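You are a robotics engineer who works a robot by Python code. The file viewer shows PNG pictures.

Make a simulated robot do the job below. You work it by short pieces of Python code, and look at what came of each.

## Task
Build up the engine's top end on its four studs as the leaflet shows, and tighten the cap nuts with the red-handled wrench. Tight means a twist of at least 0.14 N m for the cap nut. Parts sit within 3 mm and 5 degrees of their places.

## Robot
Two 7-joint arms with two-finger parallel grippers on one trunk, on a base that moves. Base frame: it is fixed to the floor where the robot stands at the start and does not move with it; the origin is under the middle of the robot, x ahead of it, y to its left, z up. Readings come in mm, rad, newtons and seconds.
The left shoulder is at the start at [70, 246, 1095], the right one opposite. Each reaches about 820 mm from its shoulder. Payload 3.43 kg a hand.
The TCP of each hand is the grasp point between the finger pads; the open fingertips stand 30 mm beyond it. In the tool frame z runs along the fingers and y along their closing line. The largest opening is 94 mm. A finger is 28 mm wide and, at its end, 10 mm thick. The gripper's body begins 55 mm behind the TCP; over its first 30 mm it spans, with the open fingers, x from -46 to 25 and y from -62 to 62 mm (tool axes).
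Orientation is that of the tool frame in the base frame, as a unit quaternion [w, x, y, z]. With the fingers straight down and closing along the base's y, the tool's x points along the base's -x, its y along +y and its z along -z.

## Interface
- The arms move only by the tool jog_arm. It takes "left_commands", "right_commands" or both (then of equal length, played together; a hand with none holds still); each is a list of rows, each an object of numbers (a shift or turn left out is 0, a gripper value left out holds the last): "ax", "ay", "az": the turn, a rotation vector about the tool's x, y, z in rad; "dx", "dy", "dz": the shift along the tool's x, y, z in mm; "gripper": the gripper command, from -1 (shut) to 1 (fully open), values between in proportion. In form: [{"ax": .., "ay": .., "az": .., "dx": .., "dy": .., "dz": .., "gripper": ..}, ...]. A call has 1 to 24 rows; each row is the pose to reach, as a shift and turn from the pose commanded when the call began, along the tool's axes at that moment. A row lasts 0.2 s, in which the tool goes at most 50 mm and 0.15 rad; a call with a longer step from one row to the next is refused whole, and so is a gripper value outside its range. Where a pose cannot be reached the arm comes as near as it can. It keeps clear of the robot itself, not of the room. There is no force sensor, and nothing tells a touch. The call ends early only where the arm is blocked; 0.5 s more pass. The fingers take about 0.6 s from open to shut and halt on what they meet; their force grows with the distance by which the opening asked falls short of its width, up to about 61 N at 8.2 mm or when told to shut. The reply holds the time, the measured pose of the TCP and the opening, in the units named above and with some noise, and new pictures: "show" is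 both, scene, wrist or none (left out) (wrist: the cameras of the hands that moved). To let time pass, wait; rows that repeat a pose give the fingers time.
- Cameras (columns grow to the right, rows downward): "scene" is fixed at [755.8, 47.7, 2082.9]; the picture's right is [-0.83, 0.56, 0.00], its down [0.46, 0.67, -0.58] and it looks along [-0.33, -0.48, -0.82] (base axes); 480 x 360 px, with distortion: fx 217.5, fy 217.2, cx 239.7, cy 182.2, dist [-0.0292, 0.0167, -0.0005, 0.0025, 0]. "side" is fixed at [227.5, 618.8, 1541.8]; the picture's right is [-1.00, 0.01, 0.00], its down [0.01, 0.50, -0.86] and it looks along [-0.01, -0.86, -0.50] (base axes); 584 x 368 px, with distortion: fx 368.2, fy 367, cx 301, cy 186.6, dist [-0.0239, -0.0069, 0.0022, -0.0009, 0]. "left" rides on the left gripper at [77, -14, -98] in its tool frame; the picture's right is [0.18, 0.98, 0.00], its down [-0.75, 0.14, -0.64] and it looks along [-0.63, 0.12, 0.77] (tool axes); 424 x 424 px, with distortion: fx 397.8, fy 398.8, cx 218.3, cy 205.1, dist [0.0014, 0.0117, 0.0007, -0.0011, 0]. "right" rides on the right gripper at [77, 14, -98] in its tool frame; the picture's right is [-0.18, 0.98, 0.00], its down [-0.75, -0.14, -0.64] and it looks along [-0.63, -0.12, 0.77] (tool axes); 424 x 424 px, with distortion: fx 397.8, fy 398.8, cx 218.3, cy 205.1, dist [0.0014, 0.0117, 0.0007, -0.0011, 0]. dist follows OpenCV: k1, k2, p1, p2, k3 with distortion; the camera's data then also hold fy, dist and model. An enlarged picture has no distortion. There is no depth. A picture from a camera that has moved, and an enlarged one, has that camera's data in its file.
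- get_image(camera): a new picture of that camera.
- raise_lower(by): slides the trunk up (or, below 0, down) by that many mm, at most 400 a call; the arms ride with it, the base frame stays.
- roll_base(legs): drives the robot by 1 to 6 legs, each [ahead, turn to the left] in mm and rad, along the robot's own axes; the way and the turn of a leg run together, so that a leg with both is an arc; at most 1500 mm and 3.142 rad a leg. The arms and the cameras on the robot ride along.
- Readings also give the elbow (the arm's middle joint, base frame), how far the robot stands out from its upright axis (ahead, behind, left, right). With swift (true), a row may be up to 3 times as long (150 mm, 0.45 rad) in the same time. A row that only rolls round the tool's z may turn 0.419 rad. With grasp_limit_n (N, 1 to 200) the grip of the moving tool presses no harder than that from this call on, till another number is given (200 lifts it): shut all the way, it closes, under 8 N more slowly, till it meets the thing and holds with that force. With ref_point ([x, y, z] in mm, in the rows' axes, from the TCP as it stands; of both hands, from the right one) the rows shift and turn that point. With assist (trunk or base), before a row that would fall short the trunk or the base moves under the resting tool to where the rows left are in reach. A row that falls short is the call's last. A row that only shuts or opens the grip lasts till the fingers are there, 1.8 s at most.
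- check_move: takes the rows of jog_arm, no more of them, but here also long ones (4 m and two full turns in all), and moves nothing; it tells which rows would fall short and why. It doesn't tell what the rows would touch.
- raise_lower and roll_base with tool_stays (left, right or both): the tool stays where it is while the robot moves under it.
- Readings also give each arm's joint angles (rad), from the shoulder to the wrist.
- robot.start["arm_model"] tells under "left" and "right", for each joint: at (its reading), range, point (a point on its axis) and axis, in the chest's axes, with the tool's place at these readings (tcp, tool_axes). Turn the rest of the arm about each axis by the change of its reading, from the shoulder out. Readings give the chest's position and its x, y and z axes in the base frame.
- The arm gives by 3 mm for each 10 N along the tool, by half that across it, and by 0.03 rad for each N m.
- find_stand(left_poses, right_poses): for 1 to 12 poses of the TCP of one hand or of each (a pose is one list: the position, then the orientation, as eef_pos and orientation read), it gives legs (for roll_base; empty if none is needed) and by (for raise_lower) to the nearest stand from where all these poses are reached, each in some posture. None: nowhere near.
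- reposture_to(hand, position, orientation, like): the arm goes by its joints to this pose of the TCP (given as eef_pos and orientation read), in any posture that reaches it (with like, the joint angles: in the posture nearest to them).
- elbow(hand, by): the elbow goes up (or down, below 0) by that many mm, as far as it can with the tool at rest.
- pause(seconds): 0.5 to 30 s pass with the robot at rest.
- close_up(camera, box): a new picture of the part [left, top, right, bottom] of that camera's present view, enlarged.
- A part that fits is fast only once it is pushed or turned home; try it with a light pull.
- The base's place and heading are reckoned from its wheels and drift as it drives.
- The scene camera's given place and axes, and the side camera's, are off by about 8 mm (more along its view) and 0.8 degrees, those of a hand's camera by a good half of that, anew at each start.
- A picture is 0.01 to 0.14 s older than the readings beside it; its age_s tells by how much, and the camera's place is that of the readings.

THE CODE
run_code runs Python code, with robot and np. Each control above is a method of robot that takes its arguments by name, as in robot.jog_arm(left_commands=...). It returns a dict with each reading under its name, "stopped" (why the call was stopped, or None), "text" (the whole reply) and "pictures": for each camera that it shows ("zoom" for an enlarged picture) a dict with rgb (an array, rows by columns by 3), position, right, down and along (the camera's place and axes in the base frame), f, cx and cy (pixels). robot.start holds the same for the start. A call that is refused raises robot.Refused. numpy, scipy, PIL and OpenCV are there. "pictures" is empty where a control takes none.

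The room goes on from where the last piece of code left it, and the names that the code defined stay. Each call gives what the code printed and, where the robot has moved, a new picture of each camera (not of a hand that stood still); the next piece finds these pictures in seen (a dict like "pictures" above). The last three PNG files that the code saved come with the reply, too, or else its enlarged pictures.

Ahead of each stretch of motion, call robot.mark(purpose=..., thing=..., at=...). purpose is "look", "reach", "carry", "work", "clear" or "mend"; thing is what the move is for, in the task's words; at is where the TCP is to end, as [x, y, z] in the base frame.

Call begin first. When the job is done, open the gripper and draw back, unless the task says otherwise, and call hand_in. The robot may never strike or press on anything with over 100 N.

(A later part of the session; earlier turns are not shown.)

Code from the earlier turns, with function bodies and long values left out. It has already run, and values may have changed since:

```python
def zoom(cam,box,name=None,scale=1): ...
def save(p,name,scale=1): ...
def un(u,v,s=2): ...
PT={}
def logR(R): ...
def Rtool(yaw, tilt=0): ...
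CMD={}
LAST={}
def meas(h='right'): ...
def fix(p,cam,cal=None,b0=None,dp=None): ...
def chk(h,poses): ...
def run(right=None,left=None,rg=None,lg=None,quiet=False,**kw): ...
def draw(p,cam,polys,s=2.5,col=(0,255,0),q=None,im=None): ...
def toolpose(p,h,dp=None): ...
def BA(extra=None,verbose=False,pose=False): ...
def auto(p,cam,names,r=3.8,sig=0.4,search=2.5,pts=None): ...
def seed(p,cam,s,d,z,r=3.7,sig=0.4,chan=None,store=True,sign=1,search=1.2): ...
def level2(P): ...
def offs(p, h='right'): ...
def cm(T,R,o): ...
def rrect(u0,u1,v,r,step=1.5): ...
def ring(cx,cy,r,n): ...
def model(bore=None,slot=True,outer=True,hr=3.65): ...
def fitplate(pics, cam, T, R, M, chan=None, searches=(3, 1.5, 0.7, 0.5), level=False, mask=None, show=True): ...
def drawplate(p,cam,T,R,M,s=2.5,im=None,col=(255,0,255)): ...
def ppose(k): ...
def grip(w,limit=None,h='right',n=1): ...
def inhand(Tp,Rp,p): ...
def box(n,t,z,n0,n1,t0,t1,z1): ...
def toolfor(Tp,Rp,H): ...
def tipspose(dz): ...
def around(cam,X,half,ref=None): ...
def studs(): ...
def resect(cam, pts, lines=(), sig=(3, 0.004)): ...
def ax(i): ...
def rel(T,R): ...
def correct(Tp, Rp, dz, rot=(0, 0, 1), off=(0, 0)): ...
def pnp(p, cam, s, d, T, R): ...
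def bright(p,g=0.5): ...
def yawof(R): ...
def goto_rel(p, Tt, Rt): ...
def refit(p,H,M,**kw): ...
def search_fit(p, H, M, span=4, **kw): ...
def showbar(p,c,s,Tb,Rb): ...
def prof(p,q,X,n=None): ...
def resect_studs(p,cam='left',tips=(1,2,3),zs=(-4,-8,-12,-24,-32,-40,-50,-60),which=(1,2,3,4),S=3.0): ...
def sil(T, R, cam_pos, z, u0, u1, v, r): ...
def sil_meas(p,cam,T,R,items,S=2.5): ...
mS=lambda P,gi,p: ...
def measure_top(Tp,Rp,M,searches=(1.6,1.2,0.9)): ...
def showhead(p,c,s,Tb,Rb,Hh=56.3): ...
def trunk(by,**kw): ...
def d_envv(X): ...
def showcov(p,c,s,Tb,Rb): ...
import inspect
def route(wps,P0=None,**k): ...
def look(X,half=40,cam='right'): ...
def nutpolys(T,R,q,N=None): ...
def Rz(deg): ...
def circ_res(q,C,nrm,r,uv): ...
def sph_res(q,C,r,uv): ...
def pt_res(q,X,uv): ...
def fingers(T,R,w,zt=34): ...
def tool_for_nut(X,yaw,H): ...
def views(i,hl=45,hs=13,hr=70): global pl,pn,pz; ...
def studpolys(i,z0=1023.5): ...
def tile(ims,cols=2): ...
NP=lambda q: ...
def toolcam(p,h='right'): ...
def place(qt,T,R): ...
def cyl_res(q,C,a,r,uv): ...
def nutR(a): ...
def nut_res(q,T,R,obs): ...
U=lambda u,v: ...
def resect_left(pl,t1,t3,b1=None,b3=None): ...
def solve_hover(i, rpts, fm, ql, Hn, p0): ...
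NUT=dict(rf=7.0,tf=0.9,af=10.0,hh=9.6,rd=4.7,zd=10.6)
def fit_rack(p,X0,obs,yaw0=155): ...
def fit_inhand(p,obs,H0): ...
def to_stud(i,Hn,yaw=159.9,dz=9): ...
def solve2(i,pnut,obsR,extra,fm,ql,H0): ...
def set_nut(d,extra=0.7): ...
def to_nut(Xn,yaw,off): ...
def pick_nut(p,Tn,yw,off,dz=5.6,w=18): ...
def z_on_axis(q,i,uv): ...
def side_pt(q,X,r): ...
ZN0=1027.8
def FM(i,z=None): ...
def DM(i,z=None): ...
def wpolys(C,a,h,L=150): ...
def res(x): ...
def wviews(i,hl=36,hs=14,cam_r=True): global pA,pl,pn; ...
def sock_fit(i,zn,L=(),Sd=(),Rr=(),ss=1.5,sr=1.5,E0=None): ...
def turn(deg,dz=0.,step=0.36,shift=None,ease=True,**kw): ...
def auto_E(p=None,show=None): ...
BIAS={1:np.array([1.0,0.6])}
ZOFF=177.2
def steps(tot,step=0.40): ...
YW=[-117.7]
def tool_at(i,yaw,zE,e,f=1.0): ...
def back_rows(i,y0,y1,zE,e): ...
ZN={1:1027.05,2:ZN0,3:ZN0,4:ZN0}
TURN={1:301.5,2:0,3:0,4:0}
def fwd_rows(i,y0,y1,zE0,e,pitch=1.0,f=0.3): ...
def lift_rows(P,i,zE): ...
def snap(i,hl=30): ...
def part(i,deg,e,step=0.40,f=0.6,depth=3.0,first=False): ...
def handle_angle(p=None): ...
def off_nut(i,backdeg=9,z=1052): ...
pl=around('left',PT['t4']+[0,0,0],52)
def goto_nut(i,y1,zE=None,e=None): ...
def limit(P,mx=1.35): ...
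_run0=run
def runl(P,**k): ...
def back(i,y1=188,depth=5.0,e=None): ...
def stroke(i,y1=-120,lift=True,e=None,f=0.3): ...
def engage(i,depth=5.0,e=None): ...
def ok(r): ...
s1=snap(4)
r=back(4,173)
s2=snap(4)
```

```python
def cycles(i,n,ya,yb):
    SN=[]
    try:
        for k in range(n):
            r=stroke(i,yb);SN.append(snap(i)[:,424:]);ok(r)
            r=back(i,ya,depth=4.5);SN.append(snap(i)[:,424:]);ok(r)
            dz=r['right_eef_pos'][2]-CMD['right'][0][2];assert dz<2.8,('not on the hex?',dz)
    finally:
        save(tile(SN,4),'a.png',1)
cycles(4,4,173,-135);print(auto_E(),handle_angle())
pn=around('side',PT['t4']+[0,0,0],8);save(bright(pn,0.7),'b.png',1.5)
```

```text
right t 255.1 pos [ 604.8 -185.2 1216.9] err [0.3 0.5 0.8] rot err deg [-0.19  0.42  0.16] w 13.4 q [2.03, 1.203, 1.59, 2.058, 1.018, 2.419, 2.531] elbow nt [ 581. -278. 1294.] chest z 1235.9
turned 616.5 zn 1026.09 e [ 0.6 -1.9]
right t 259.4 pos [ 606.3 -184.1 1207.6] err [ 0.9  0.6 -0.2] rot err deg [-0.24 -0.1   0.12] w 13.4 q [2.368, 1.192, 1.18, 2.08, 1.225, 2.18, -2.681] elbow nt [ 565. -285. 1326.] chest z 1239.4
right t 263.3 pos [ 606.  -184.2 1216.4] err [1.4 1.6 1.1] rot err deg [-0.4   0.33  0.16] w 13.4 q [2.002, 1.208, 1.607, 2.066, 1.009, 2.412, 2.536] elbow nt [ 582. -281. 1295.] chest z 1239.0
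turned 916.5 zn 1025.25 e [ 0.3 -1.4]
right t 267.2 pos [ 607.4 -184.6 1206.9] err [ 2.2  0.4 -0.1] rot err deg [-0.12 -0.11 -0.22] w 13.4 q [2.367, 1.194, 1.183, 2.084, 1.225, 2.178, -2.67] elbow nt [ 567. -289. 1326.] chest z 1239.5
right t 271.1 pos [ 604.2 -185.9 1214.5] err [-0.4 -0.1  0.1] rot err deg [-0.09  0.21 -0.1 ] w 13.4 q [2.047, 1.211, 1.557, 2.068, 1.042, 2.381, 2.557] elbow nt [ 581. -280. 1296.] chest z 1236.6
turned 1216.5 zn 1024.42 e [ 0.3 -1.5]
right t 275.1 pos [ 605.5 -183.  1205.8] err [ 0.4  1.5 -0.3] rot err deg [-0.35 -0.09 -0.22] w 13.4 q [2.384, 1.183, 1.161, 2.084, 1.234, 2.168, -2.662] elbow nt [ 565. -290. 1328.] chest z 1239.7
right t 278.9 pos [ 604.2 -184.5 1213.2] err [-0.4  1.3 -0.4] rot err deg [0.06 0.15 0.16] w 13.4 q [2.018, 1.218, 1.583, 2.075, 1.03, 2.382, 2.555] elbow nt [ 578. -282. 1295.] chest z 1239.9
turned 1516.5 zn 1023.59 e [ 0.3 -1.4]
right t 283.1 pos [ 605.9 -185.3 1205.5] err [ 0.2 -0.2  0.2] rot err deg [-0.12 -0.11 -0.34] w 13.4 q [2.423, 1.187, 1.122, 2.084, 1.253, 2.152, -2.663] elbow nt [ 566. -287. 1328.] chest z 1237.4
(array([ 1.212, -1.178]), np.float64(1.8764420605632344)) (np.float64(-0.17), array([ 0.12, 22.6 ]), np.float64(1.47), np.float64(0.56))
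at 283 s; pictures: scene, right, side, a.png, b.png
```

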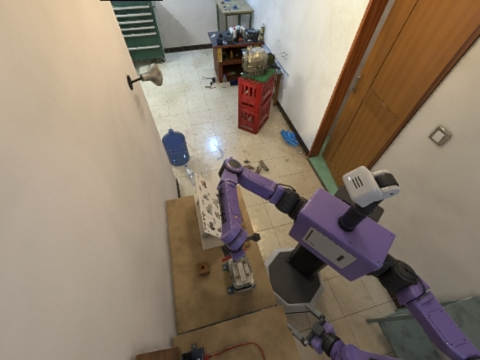

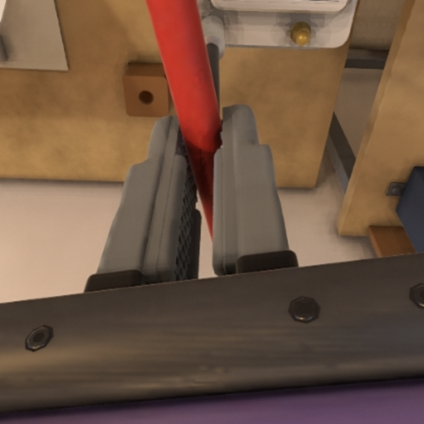

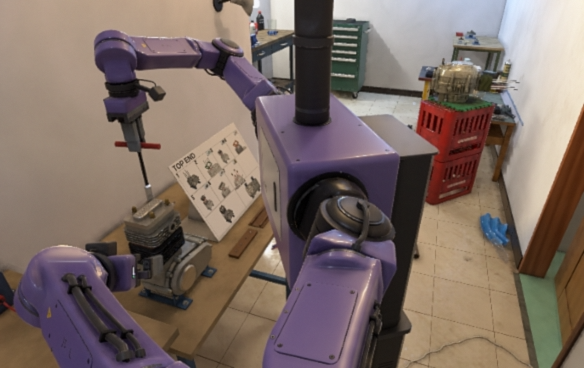

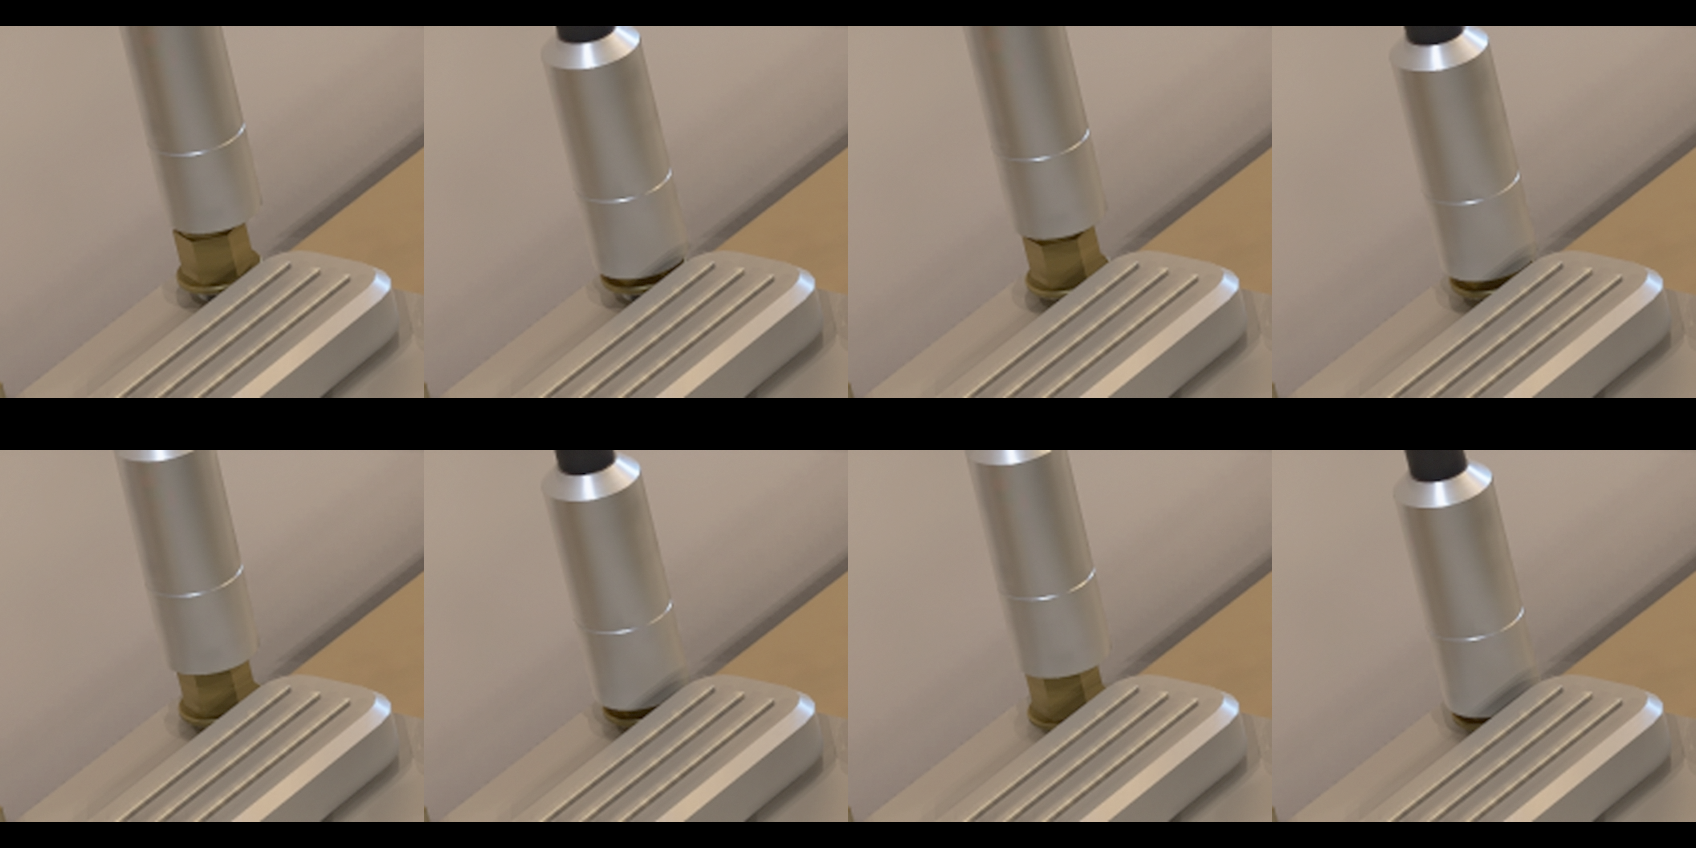

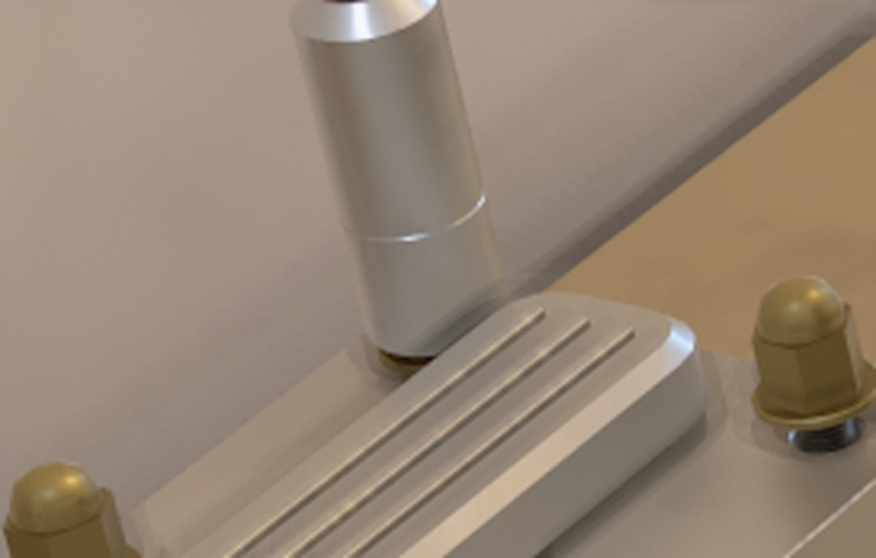

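```python
def part(i,deg,e,step=0.40,f=0.6,depth=3.2,first=False):
    y0=YW[0];tot=np.radians(deg)
    a=np.degrees(steps(tot,step)) if tot>1.0 else np.linspace(0,deg,int(np.ceil(tot/0.14))+1)[1:]
    T0=CMD['right'][0];d0=T0-tool_at(i,y0,ZN[i]+depth,e,f)[0];P=[]
    for k,x in enumerate(a):
        T,R=tool_at(i,y0-x,ZN[i]+depth-x/360,e,f);P.append((T+d0*max(0,1-(k+1)/3),R))
    r=runl(P);YW[0]=y0-deg;dn=deg-(8 if first else 0);ZN[i]-=dn/360;TURN[i]+=dn
    T,R=meas();ha=handle_angle()[0];print('   turned',TURN[i],'yaw cmd',YW[0],'lag deg',round((yawof(R)-YW[0]+180)%360-180,2),'w',r['right_width'],'handle',ha);return r,ha
def feel(i,ymin,e,first=False,ha=0):
    while YW[0]>ymin+5:
        d=min(24 if ha<-0.55 else 48,YW[0]-ymin)
        r,ha=part(i,d,e,first=first);first=False
        if r['right_width']>14.0 or r['stopped'] or ha<-1.6: return True
    return False
e=auto_E()[0]
r,ha=part(4,218,e,first=True)
tight=r['right_width']>14.0 or feel(4,-141,e,ha=ha);print(tight)
save(snap(4),'a.png',1.5)
```

```text
right t 285.8 pos [ 603.8 -185.9 1203.1] err [-0.1  0.3 -0.3] rot err deg [-0.21  0.09 -0.03] w 13.4 q [2.173, 1.22, 1.393, 2.093, 1.122, 2.274, 1.094] elbow nt [ 573. -286. 1308.] chest z 1237.7
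   turned 1726.5 yaw cmd -45 lag deg -0.03 w 13.4 handle -0.52
right t 287.5 pos [ 606.  -186.  1202.2] err [ 1.8 -0.5 -1.1] rot err deg [0.17 0.32 0.08] w 13.4 q [2.122, 1.222, 1.447, 2.086, 1.101, 2.295, 1.918] elbow nt [ 577. -286. 1300.] chest z 1237.7
   turned 1774.5 yaw cmd -93 lag deg 0.08 w 13.4 handle -0.46
right t 289.3 pos [ 605.6 -185.5 1202.1] err [ 0.7 -0.2 -1. ] rot err deg [ 0.25 -0.03  0.15] w 13.5 q [2.026, 1.225, 1.552, 2.089, 1.052, 2.337, 2.74] elbow nt [ 574. -285. 1294.] chest z 1237.5
   turned 1822.5 yaw cmd -141 lag deg 0.15 w 13.5 handle -0.4
False
at 289 s; pictures: scene, right, side, a.png
```

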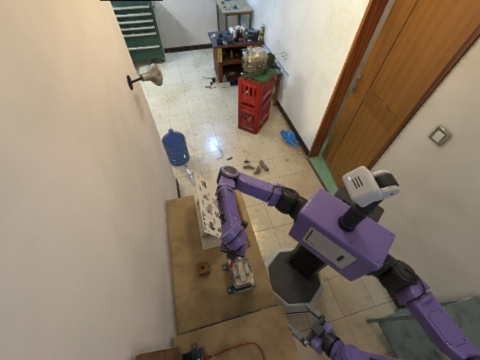

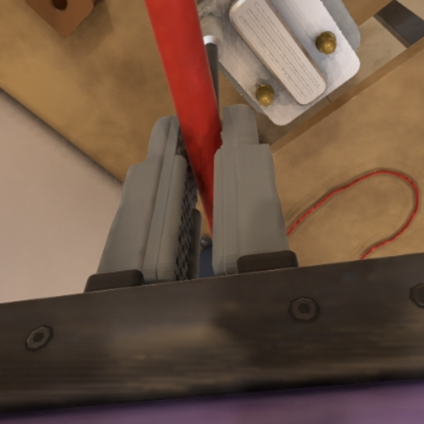

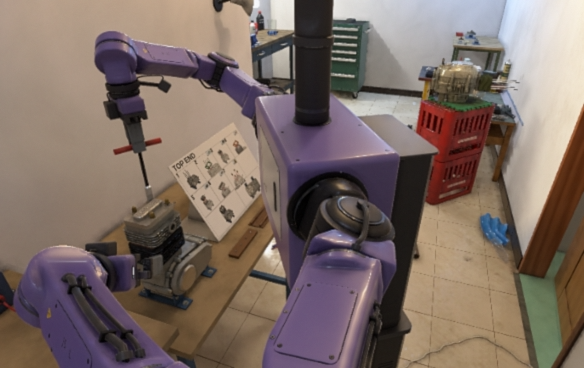

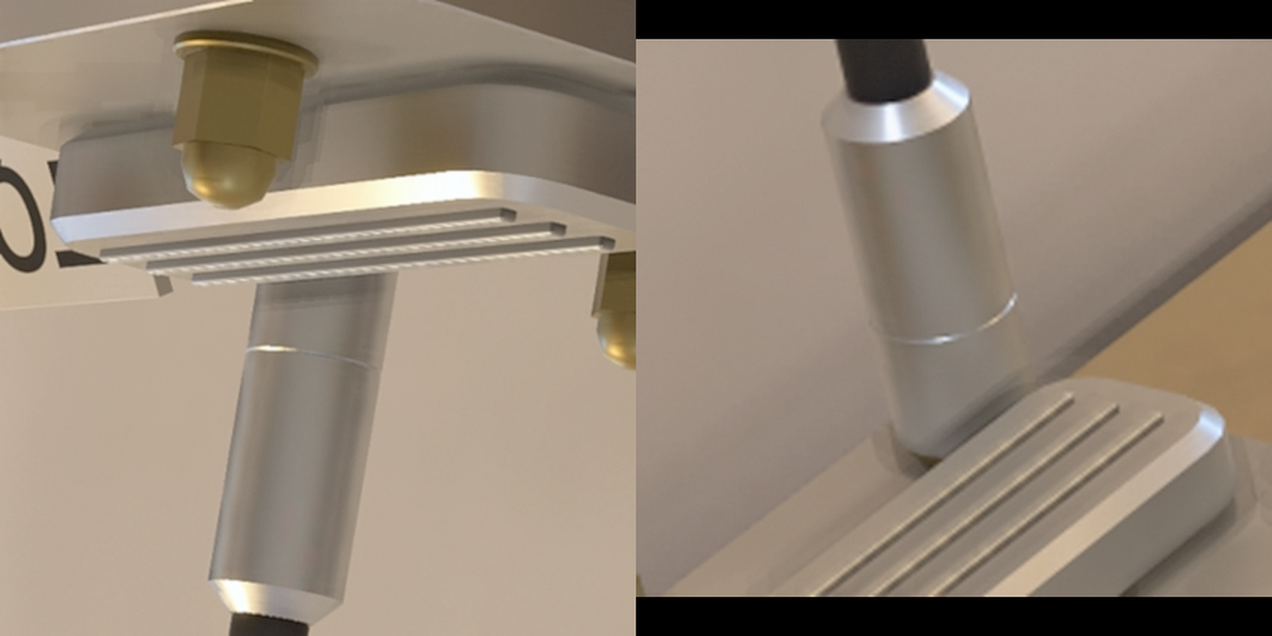

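```python
def reengage(i,backdeg):
    e=auto_E()[0];zl=ZN[i]+12.8;y1=YW[0]+backdeg
    P=lift_rows(CMD['right'],i,zl);CMD0=CMD['right'];CMD['right']=P[-1]
    try: P+=back_rows(i,YW[0]+3,y1,zl,e)+[tool_at(i,y1,z,e) for z in(zl-1,zl-4,zl-7.5,ZN[i]+3.4)]
    finally: CMD['right']=CMD0
    r=runl(P);YW[0]=y1;return r
r=reengage(4,188);s1=snap(4);ok(r);assert r['right_eef_pos'][2]-CMD['right'][0][2]<2.8
e=auto_E()[0];print(e,handle_angle())
r,ha=part(4,56,e,first=True,f=0.8)
tight=r['right_width']>14.0 or feel(4,-141,e,ha=-0.6);print(tight)
save(np.vstack([s1,snap(4)]),'a.png',1.3)
```

```text
right t 292.9 pos [ 606.6 -187.8 1204.4] err [1.3 0.7 1.1] rot err deg [-0.21 -0.09 -0.08] w 13.4 q [2.297, 1.213, 1.257, 2.087, 1.18, 2.217, -0.496] elbow nt [ 569. -288. 1316.] chest z 1239.0
[ 1.638 -1.178] (np.float64(0.01), array([-0.03, 23.97]), np.float64(0.16), np.float64(0.54))
right t 295.0 pos [ 603.6 -185.5 1203.3] err [0.2 1.4 0.3] rot err deg [-0.11  0.01  0.28] w 13.5 q [2.25, 1.222, 1.311, 2.094, 1.161, 2.238, 0.475] elbow nt [ 573. -285. 1312.] chest z 1239.0
   turned 1870.5 yaw cmd -9 lag deg 0.28 w 13.5 handle -0.76
right t 296.2 pos [ 604.4 -186.1 1203.8] err [0.8 0.2 0.9] rot err deg [-0.04  0.25  0.23] w 13.5 q [2.187, 1.22, 1.379, 2.086, 1.131, 2.271, 0.878] elbow nt [ 576. -288. 1307.] chest z 1238.0
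   turned 1894.5 yaw cmd -33 lag deg 0.23 w 13.5 handle -0.84
right t 297.6 pos [ 603.8 -184.3 1203.1] err [0.1 1.5 0.2] rot err deg [0.11 0.2  0.28] w 20.2 q [2.162, 1.22, 1.405, 2.089, 1.124, 2.276, 1.297] elbow nt [ 577. -286. 1303.] chest z 1238.0
   turned 1918.5 yaw cmd -57 lag deg 0.28 w 20.2 handle 6.42
True
at 298 s; pictures: scene, right, side, a.png
```

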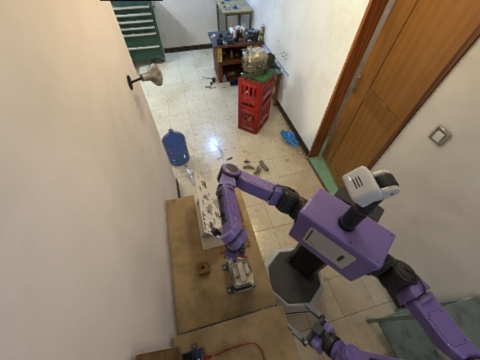

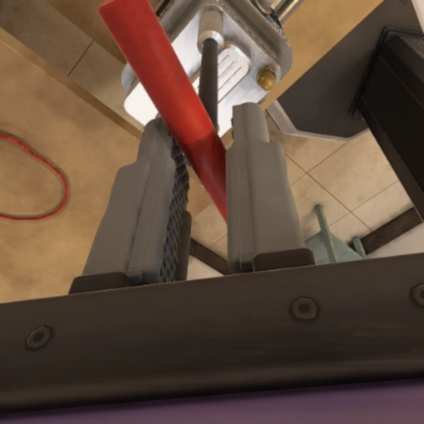

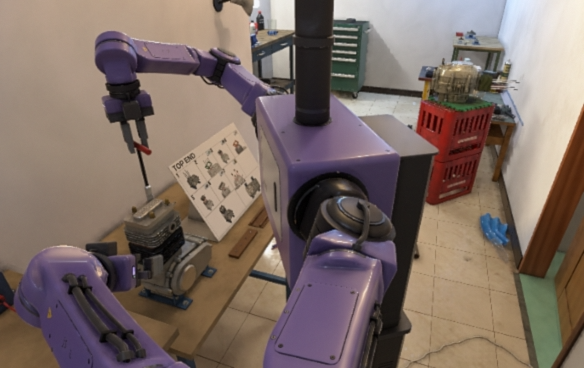

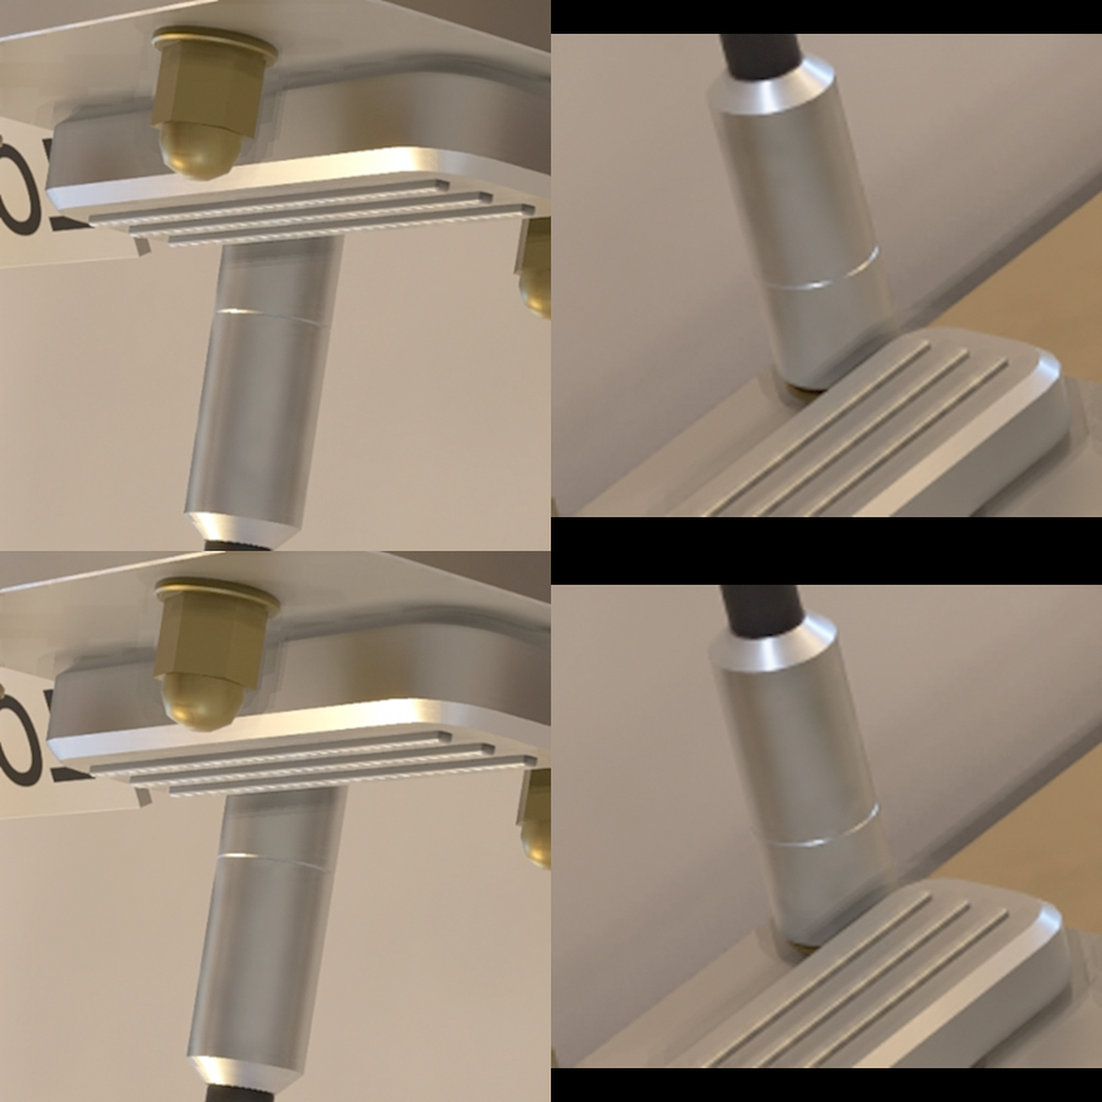

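```python
def twist_from_w(w):
    th=np.radians(np.arange(0,50,0.1));ww=13.5/np.cos(th)+26.8*np.tan(np.clip(th-0.02,0,None));return np.degrees(th[np.argmin(np.abs(ww-w))]) if w>13.7 else 0.8
def off_nut(i,z=1052):
    tw=twist_from_w(LAST['right_width']);YAL[i]=YW[0]+tw+0.6+8;bd=tw+5.5;print('twist',tw,'aligned yaw',YAL[i])
    T,R=CMD['right'];n=int(np.ceil(bd/8));P=[(T,Rtool(YW[0]+bd*(k+1)/n)) for k in range(n)];R2=P[-1][1]
    P+=[(T+[0,0,2],R2),(T+[0,0,12],R2),(np.r_[T[:2],z+ZOFF],R2)]
    r=runl(P);YW[0]+=bd;return r
YAL={1:-68}
robot.mark(purpose='carry',thing='red-handled wrench to the far front cap nut',at=[float(PT['t2'][0]),float(PT['t2'][1]),1221.0])
r=off_nut(4)
print(auto_E(),handle_angle())
pl=around('left',PT['t4']+[0,0,0],52);save(bright(pl,0.7),'a.png',3)
```

```text
twist 14.3 aligned yaw -34.1
right t 299.4 pos [ 603.8 -185.2 1228.6] err [ 0.1  0.6 -0.6] rot err deg [-0.04  0.25 -0.25] w 13.6 q [2.251, 1.189, 1.372, 2.042, 1.136, 2.337, 0.913] elbow nt [ 573. -282. 1316.] chest z 1238.0
(array([-5.462, -2.811]), np.float64(1.0910793261836982)) (np.float64(-0.4), array([ 0.17, 23.36]), np.float64(0.31), np.float64(0.63))
at 299 s; pictures: scene, right, side, a.png
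```

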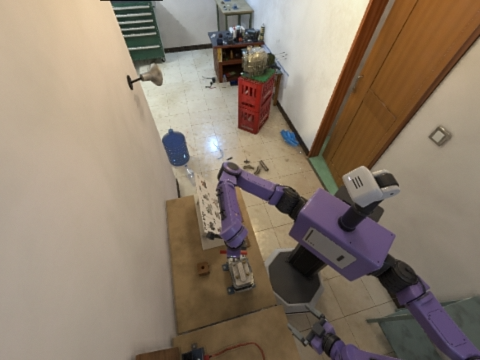

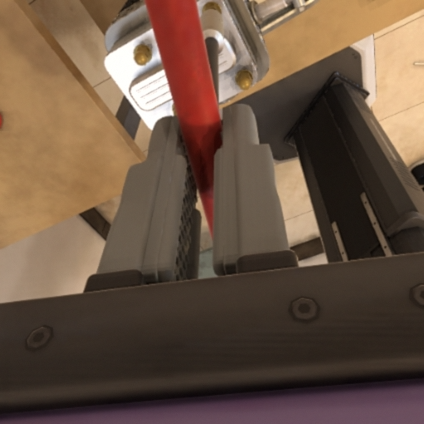

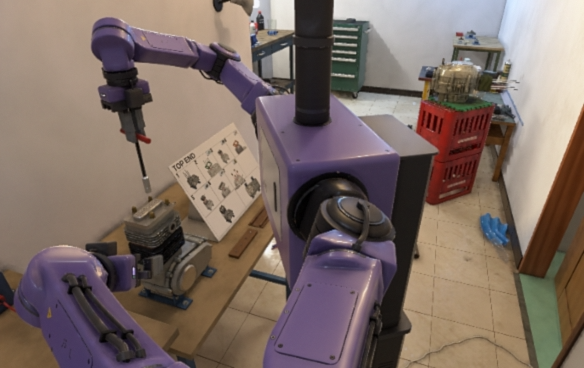

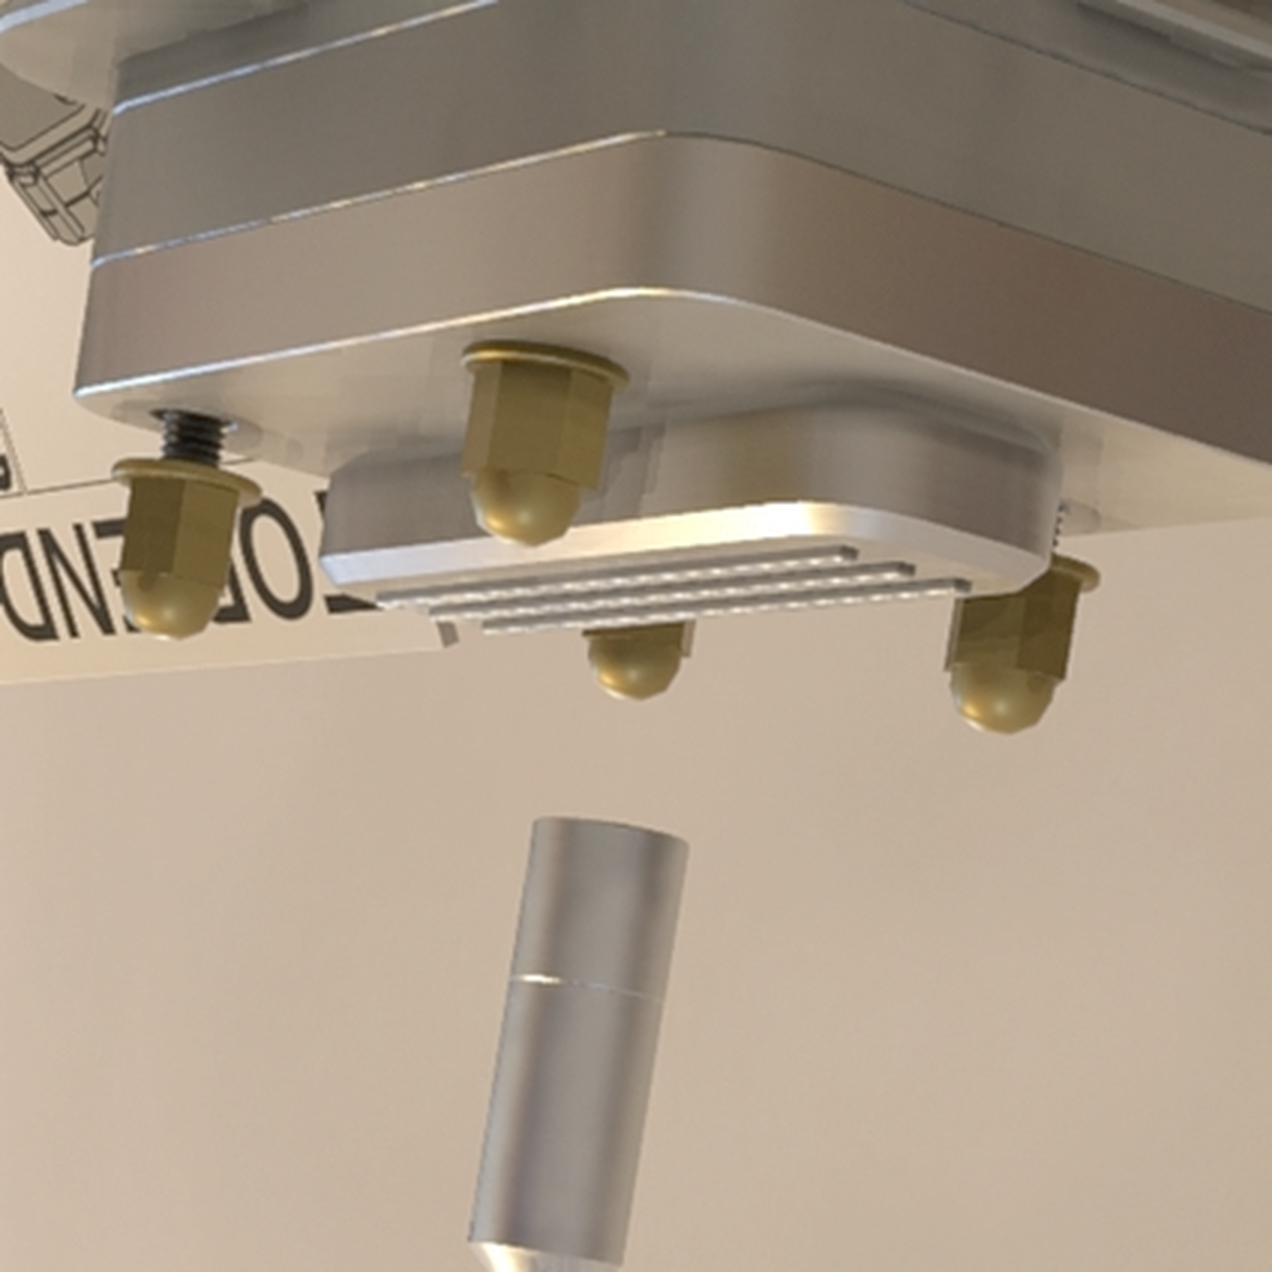

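```python
pA=zoom('right',[175,0,255,80]);print(auto_E(pA,'a.png'))
```

```text
(array([-5.604, -2.882]), np.float64(1.0865548840735766))
at 299 s; pictures: a.png
```

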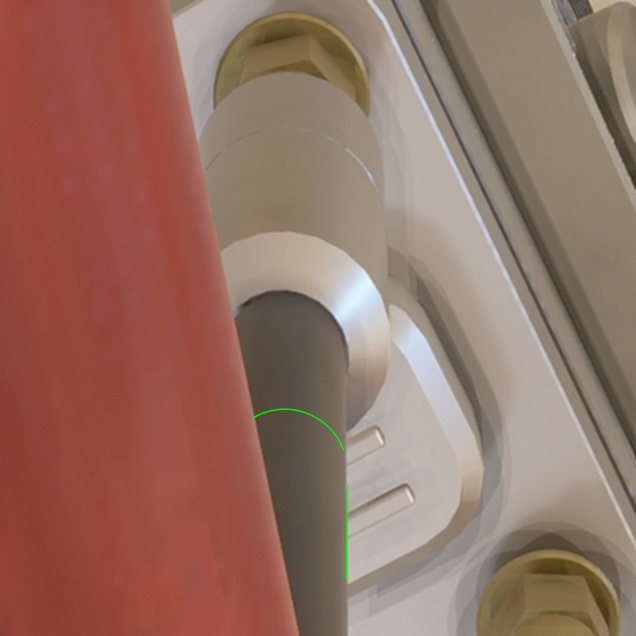

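```python
ZN[1]=1022.5;ZN[4]=1022.55
pr=robot.get_image(camera='right')['pictures']['right'];T,R=toolpose(pr,'right');print(T,yawof(R),R[:,2],CMD['right'][0],YW)
NP=sum([nutpolys(np.r_[PT['t%d'%i][:2],ZN[i]],Rz(160),fix(pr,'right'))[:1] for i in(1,2,3,4)],[])
pZ=zoom('right',[110,0,290,180])
save(draw(bright(pZ,0.7),'right',NP+wpolys(T+R@[0,0,22.3],-R[:,2],R[:,0],155),2),'a.png')
pn=around('side',PT['t4']+[0,0,100],62);save(draw(bright(pn,0.7),'side',wpolys(T+R@[0,0,22.3],-R[:,2],R[:,0],155)+fingers(T,R,14),2),'b.png')
```

```text
[ 603.377 -184.584 1228.688] -37.5288172358041 [-0.006 -0.    -1.   ] [ 603.686 -185.762 1229.2  ] [np.float64(-37.2)]
at 299 s; pictures: a.png, b.png
```

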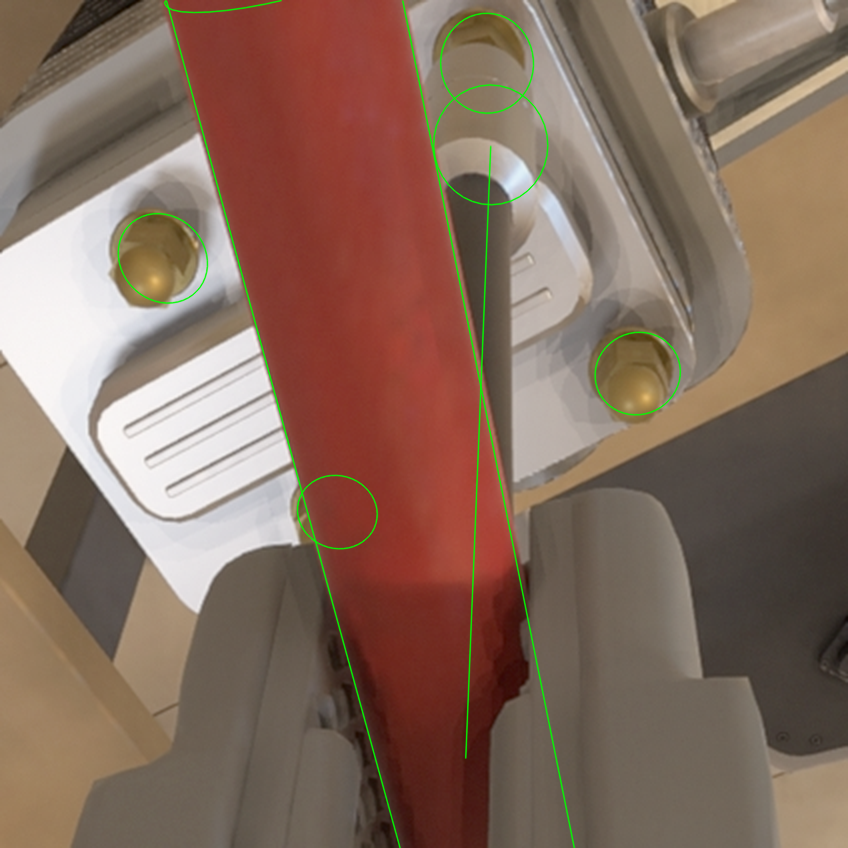

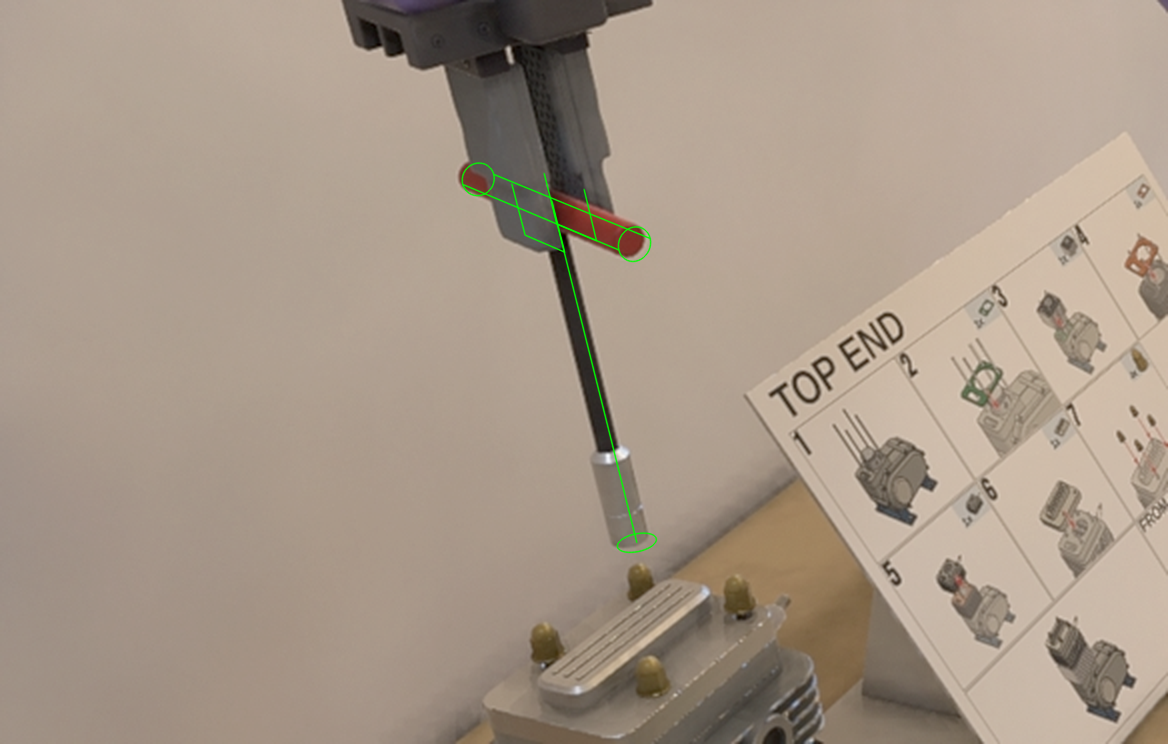

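```python
resect('left',[(pl,FM(3),*un(186.5,480,3),0.5),(pl,DM(2),*un(1002,682,3),0.5)],[(pl,*ax(4),*un(636,655,3),0.5),(pl,*ax(1),*un(526,497,3),0.5)],sig=(2.5,0.002));ql=fix(pl,'left')
print('nut z',z_on_axis(ql,1,un(545,365,3))[0]-0.45,z_on_axis(ql,4,un(636,652,3))[0]-NUT['zd'])
pn=around('side',PT['t4']+[0,0,30],20);save(bright(pn,0.7),'b.png',1.5)
src=inspect.getsource(auto_E).replace('np.arange(-5,5.01,0.25)','np.arange(-8,8.01,0.25)');exec(src)
print(auto_E(pA,'a.png'))
```

```text
resect left [-0.6   1.95 -1.4 ] [ 0.02  0.01 -0.06] res [ 0.1  0.   0.6  0.   1.1 -0.1]
nut z 1022.7070340867247 1022.5194837939456
(array([ 5.827, -0.752]), np.float64(2.5388890547504523))
at 299 s; pictures: b.png, a.png
```

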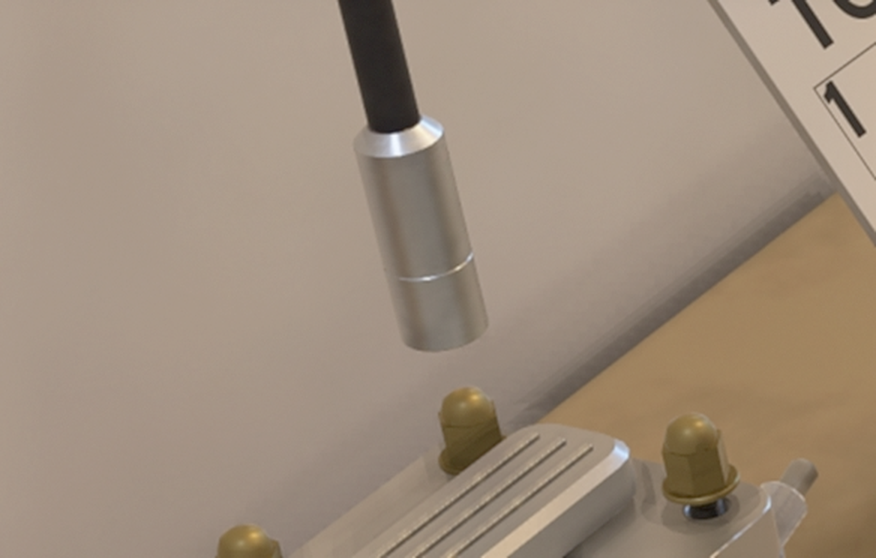

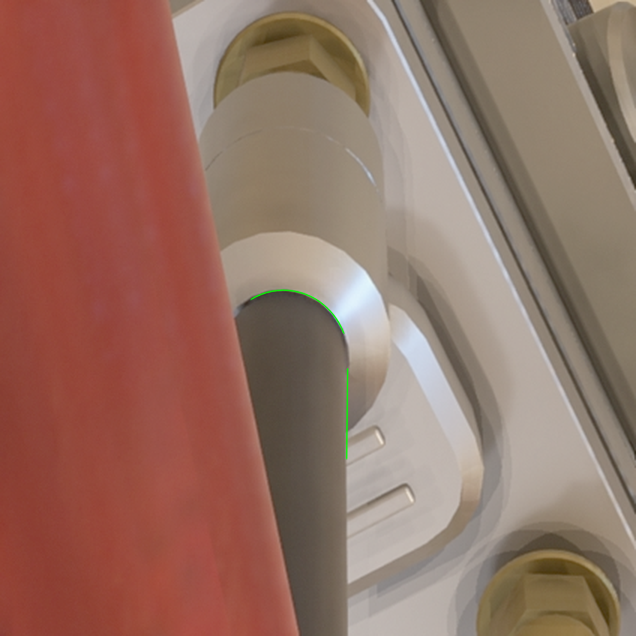

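```python
c3=lambda u,v:((u+0.5)/1.5-0.5,(v+0.5)/1.5-0.5)
E,Et,T,R=sock_fit(4,1022.5,L=[('e',c3(612,833.5)),('sh',c3(546,1252))],Sd=[('c',p) for p in[(402,338),(488,320),(355,150),(443,133)]]+[('e',(440,351))],Rr=[('f',p) for p in[(293,13),(216,95),(371,95)]]+[('e',(292,72)),('c',(385,200)),('c',(389,340))])
print('R tool z',R[:,2],'ZOFF',CMD['right'][0][2]-E[2])
print('e from cmd',(CMD['right'][1].T@(E-CMD['right'][0]-np.r_[BIAS[4],0])).round(2))
```

```text
[ 0.7  0.3 -0.8  1.4  0.3  0.3 -2.1 -1.2 -1.4 -2.3 -2.4  0.7 -0.8  0.1 -0.5 -0.8 -0.6 -0.7  1.7 -0.   0.3 -0.4 -0.3 -0.1  0.2  0.8 -0. ]
E-stud xy [ 0.99 -1.13] z 1050.9 axis deg [-0.8  1.2] dp [-0.6  -0.52 -0.14] E in tool [  5.5   -0.76 177.61] T-cmd [-0.91  0.66 -0.65]
R tool z [-0.008  0.    -1.   ] ZOFF 178.30072685617824
e from cmd [  2.64  -0.03 178.3 ]
at 299 s; pictures: none, as the robot has not moved
```

```python
BIAS[2]=np.array([0.45,0.0])
P=goto_nut(2,189.5,e=np.array([5.3,-0.8]));print(len(P),chk('right',P))
r=runl(P);YW[0]=189.5;wviews(2,45);print(auto_E(pA))
```

```text
14 every row is in reach
right t 302.8 pos [ 629.2 -128.6 1222. ] err [-0.6  1.7  0.2] rot err deg [-0.23 -0.02  0.02] w 13.6 q [2.36, 0.962, 1.166, 1.927, 1.367, 2.061, -2.868] elbow nt [ 582. -237. 1363.] chest z 1238.4
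(array([ 5.827, -0.823]), np.float64(2.008420432651857))
at 303 s; pictures: scene, right, side, a.png, b.png, c.png
```

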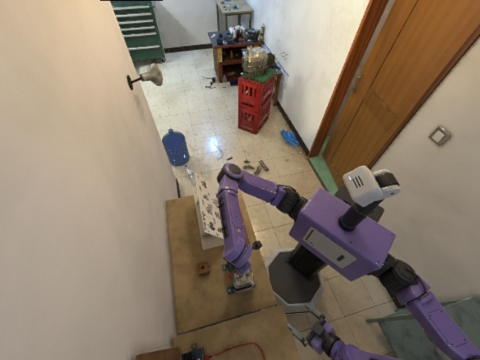

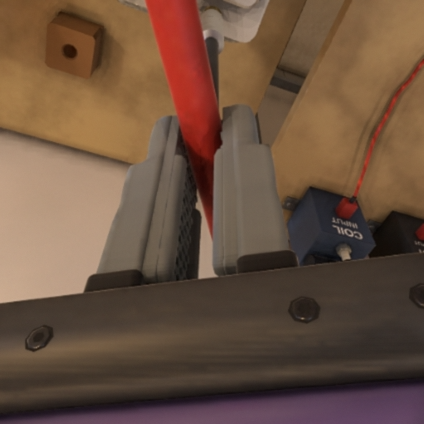

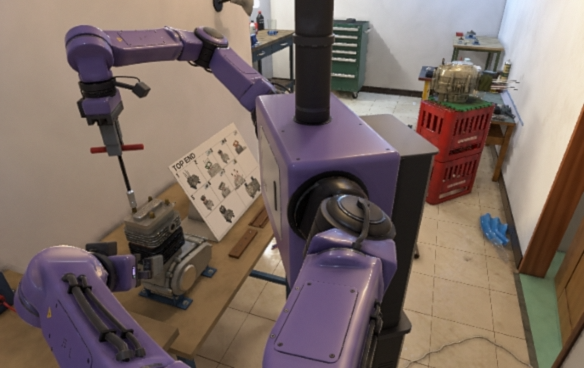

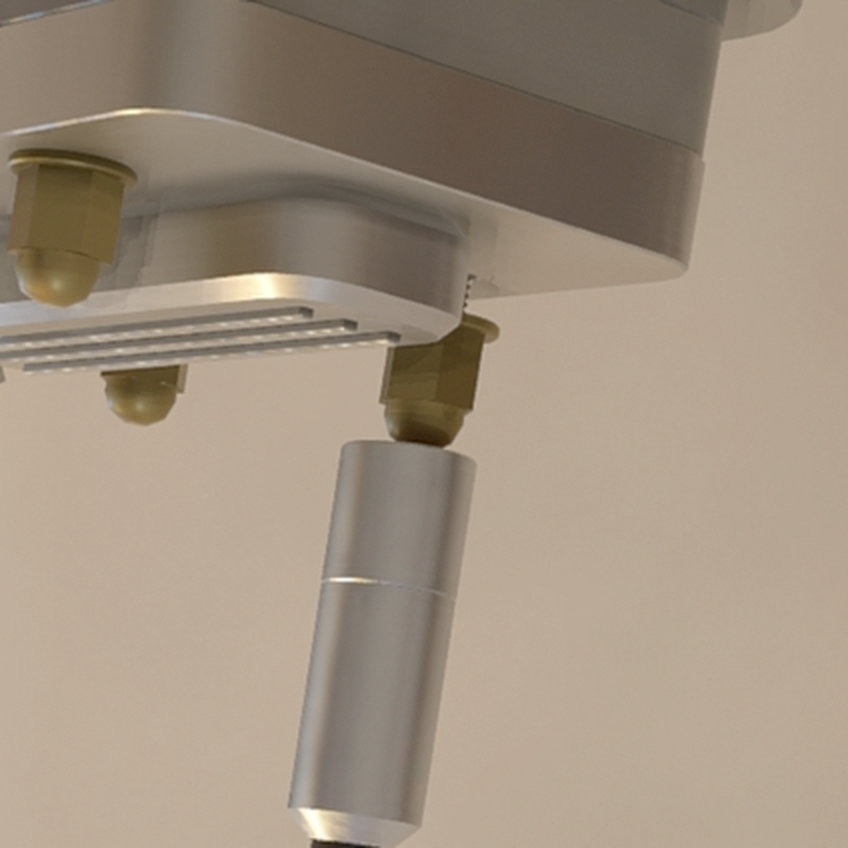

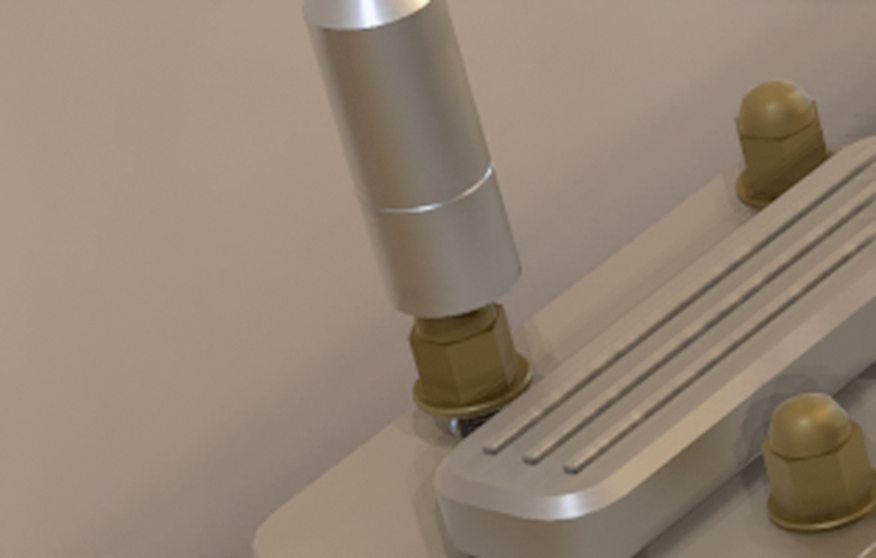

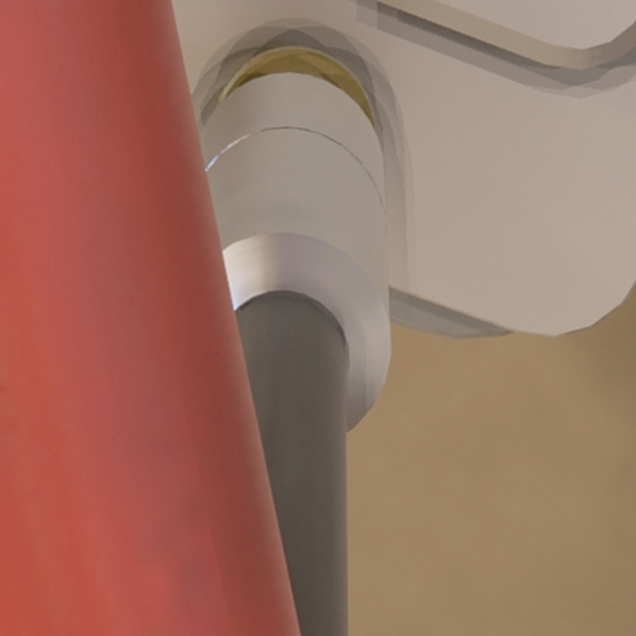

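```python
ZN[1]=1022.65;ZN[4]=1022.55
resect('left',[(pl,FM(1,ZN[1]),*un(72.5,168),0.5),(pl,DM(2),*un(424.5,408),0.5),(pl,DM(4,ZN[4]),*un(141,388),0.5)],[],sig=(2.5,0.002));ql=fix(pl,'left')
E,Et,T,R=sock_fit(2,ZN0,L=[('e',(409.5,452.5)),('sh',(354,815))],Sd=[('c',p) for p in[(392,298),(520,265),(304,18),(446,2)]]+[('e',(440,317))],Rr=[('f',p) for p in[(293,46),(222,95),(373,118)]]+[('e',(290,72)),('c',(384,170)),('c',(391,340))])
```

```text
resect left [-0.88  2.46 -1.44] [ 0.02 -0.11 -0.05] res [ 0.3 -1.  -0.2  2.3 -0.2 -0.2]
[ 0.8  0.1  1.3  0.3  0.2 -1.6 -2.7 -2.7 -1.5 -1.  -1.1  0.8  0.2 -0.7 -0.2  0.4  0.2  0.8 -2.2  0.   0.8  0.2 -0.3 -0.7  0.7 -1.5  0. ]
E-stud xy [-1.09 -0.45] z 1043.5 axis deg [0.85 0.62] dp [ 0.37 -0.43 -1.05] E in tool [  5.4   -1.05 177.93] T-cmd [-1.85  0.27 -0.34]
at 303 s; pictures: none, as the robot has not moved
```

```python
BIAS[2]=np.array([0.05,-0.3]);ZOFF=177.6
robot.mark(purpose='work',thing='cap nut on the far front stud, with the red-handled wrench',at=[float(PT['t2'][0]),float(PT['t2'][1]),1205.0])
r=engage(2)
save(snap(2),'a.png',1.5);print(auto_E(),handle_angle())
```

```text
right t 304.0 pos [ 631.6 -128.9 1211.5] err [0.9 1.  1.1] rot err deg [-0.35  0.09  0.02] w 13.6 q [2.339, 0.967, 1.162, 1.939, 1.361, 2.033, -2.847] elbow nt [ 583. -233. 1359.] chest z 1238.4
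(array([ 5.898, -0.965]), np.float64(2.0539790513851757)) (np.float64(-0.16), array([ 0.04, 23.4 ]), np.float64(0.21), np.float64(0.49))
at 304 s; pictures: scene, right, side, a.png
```

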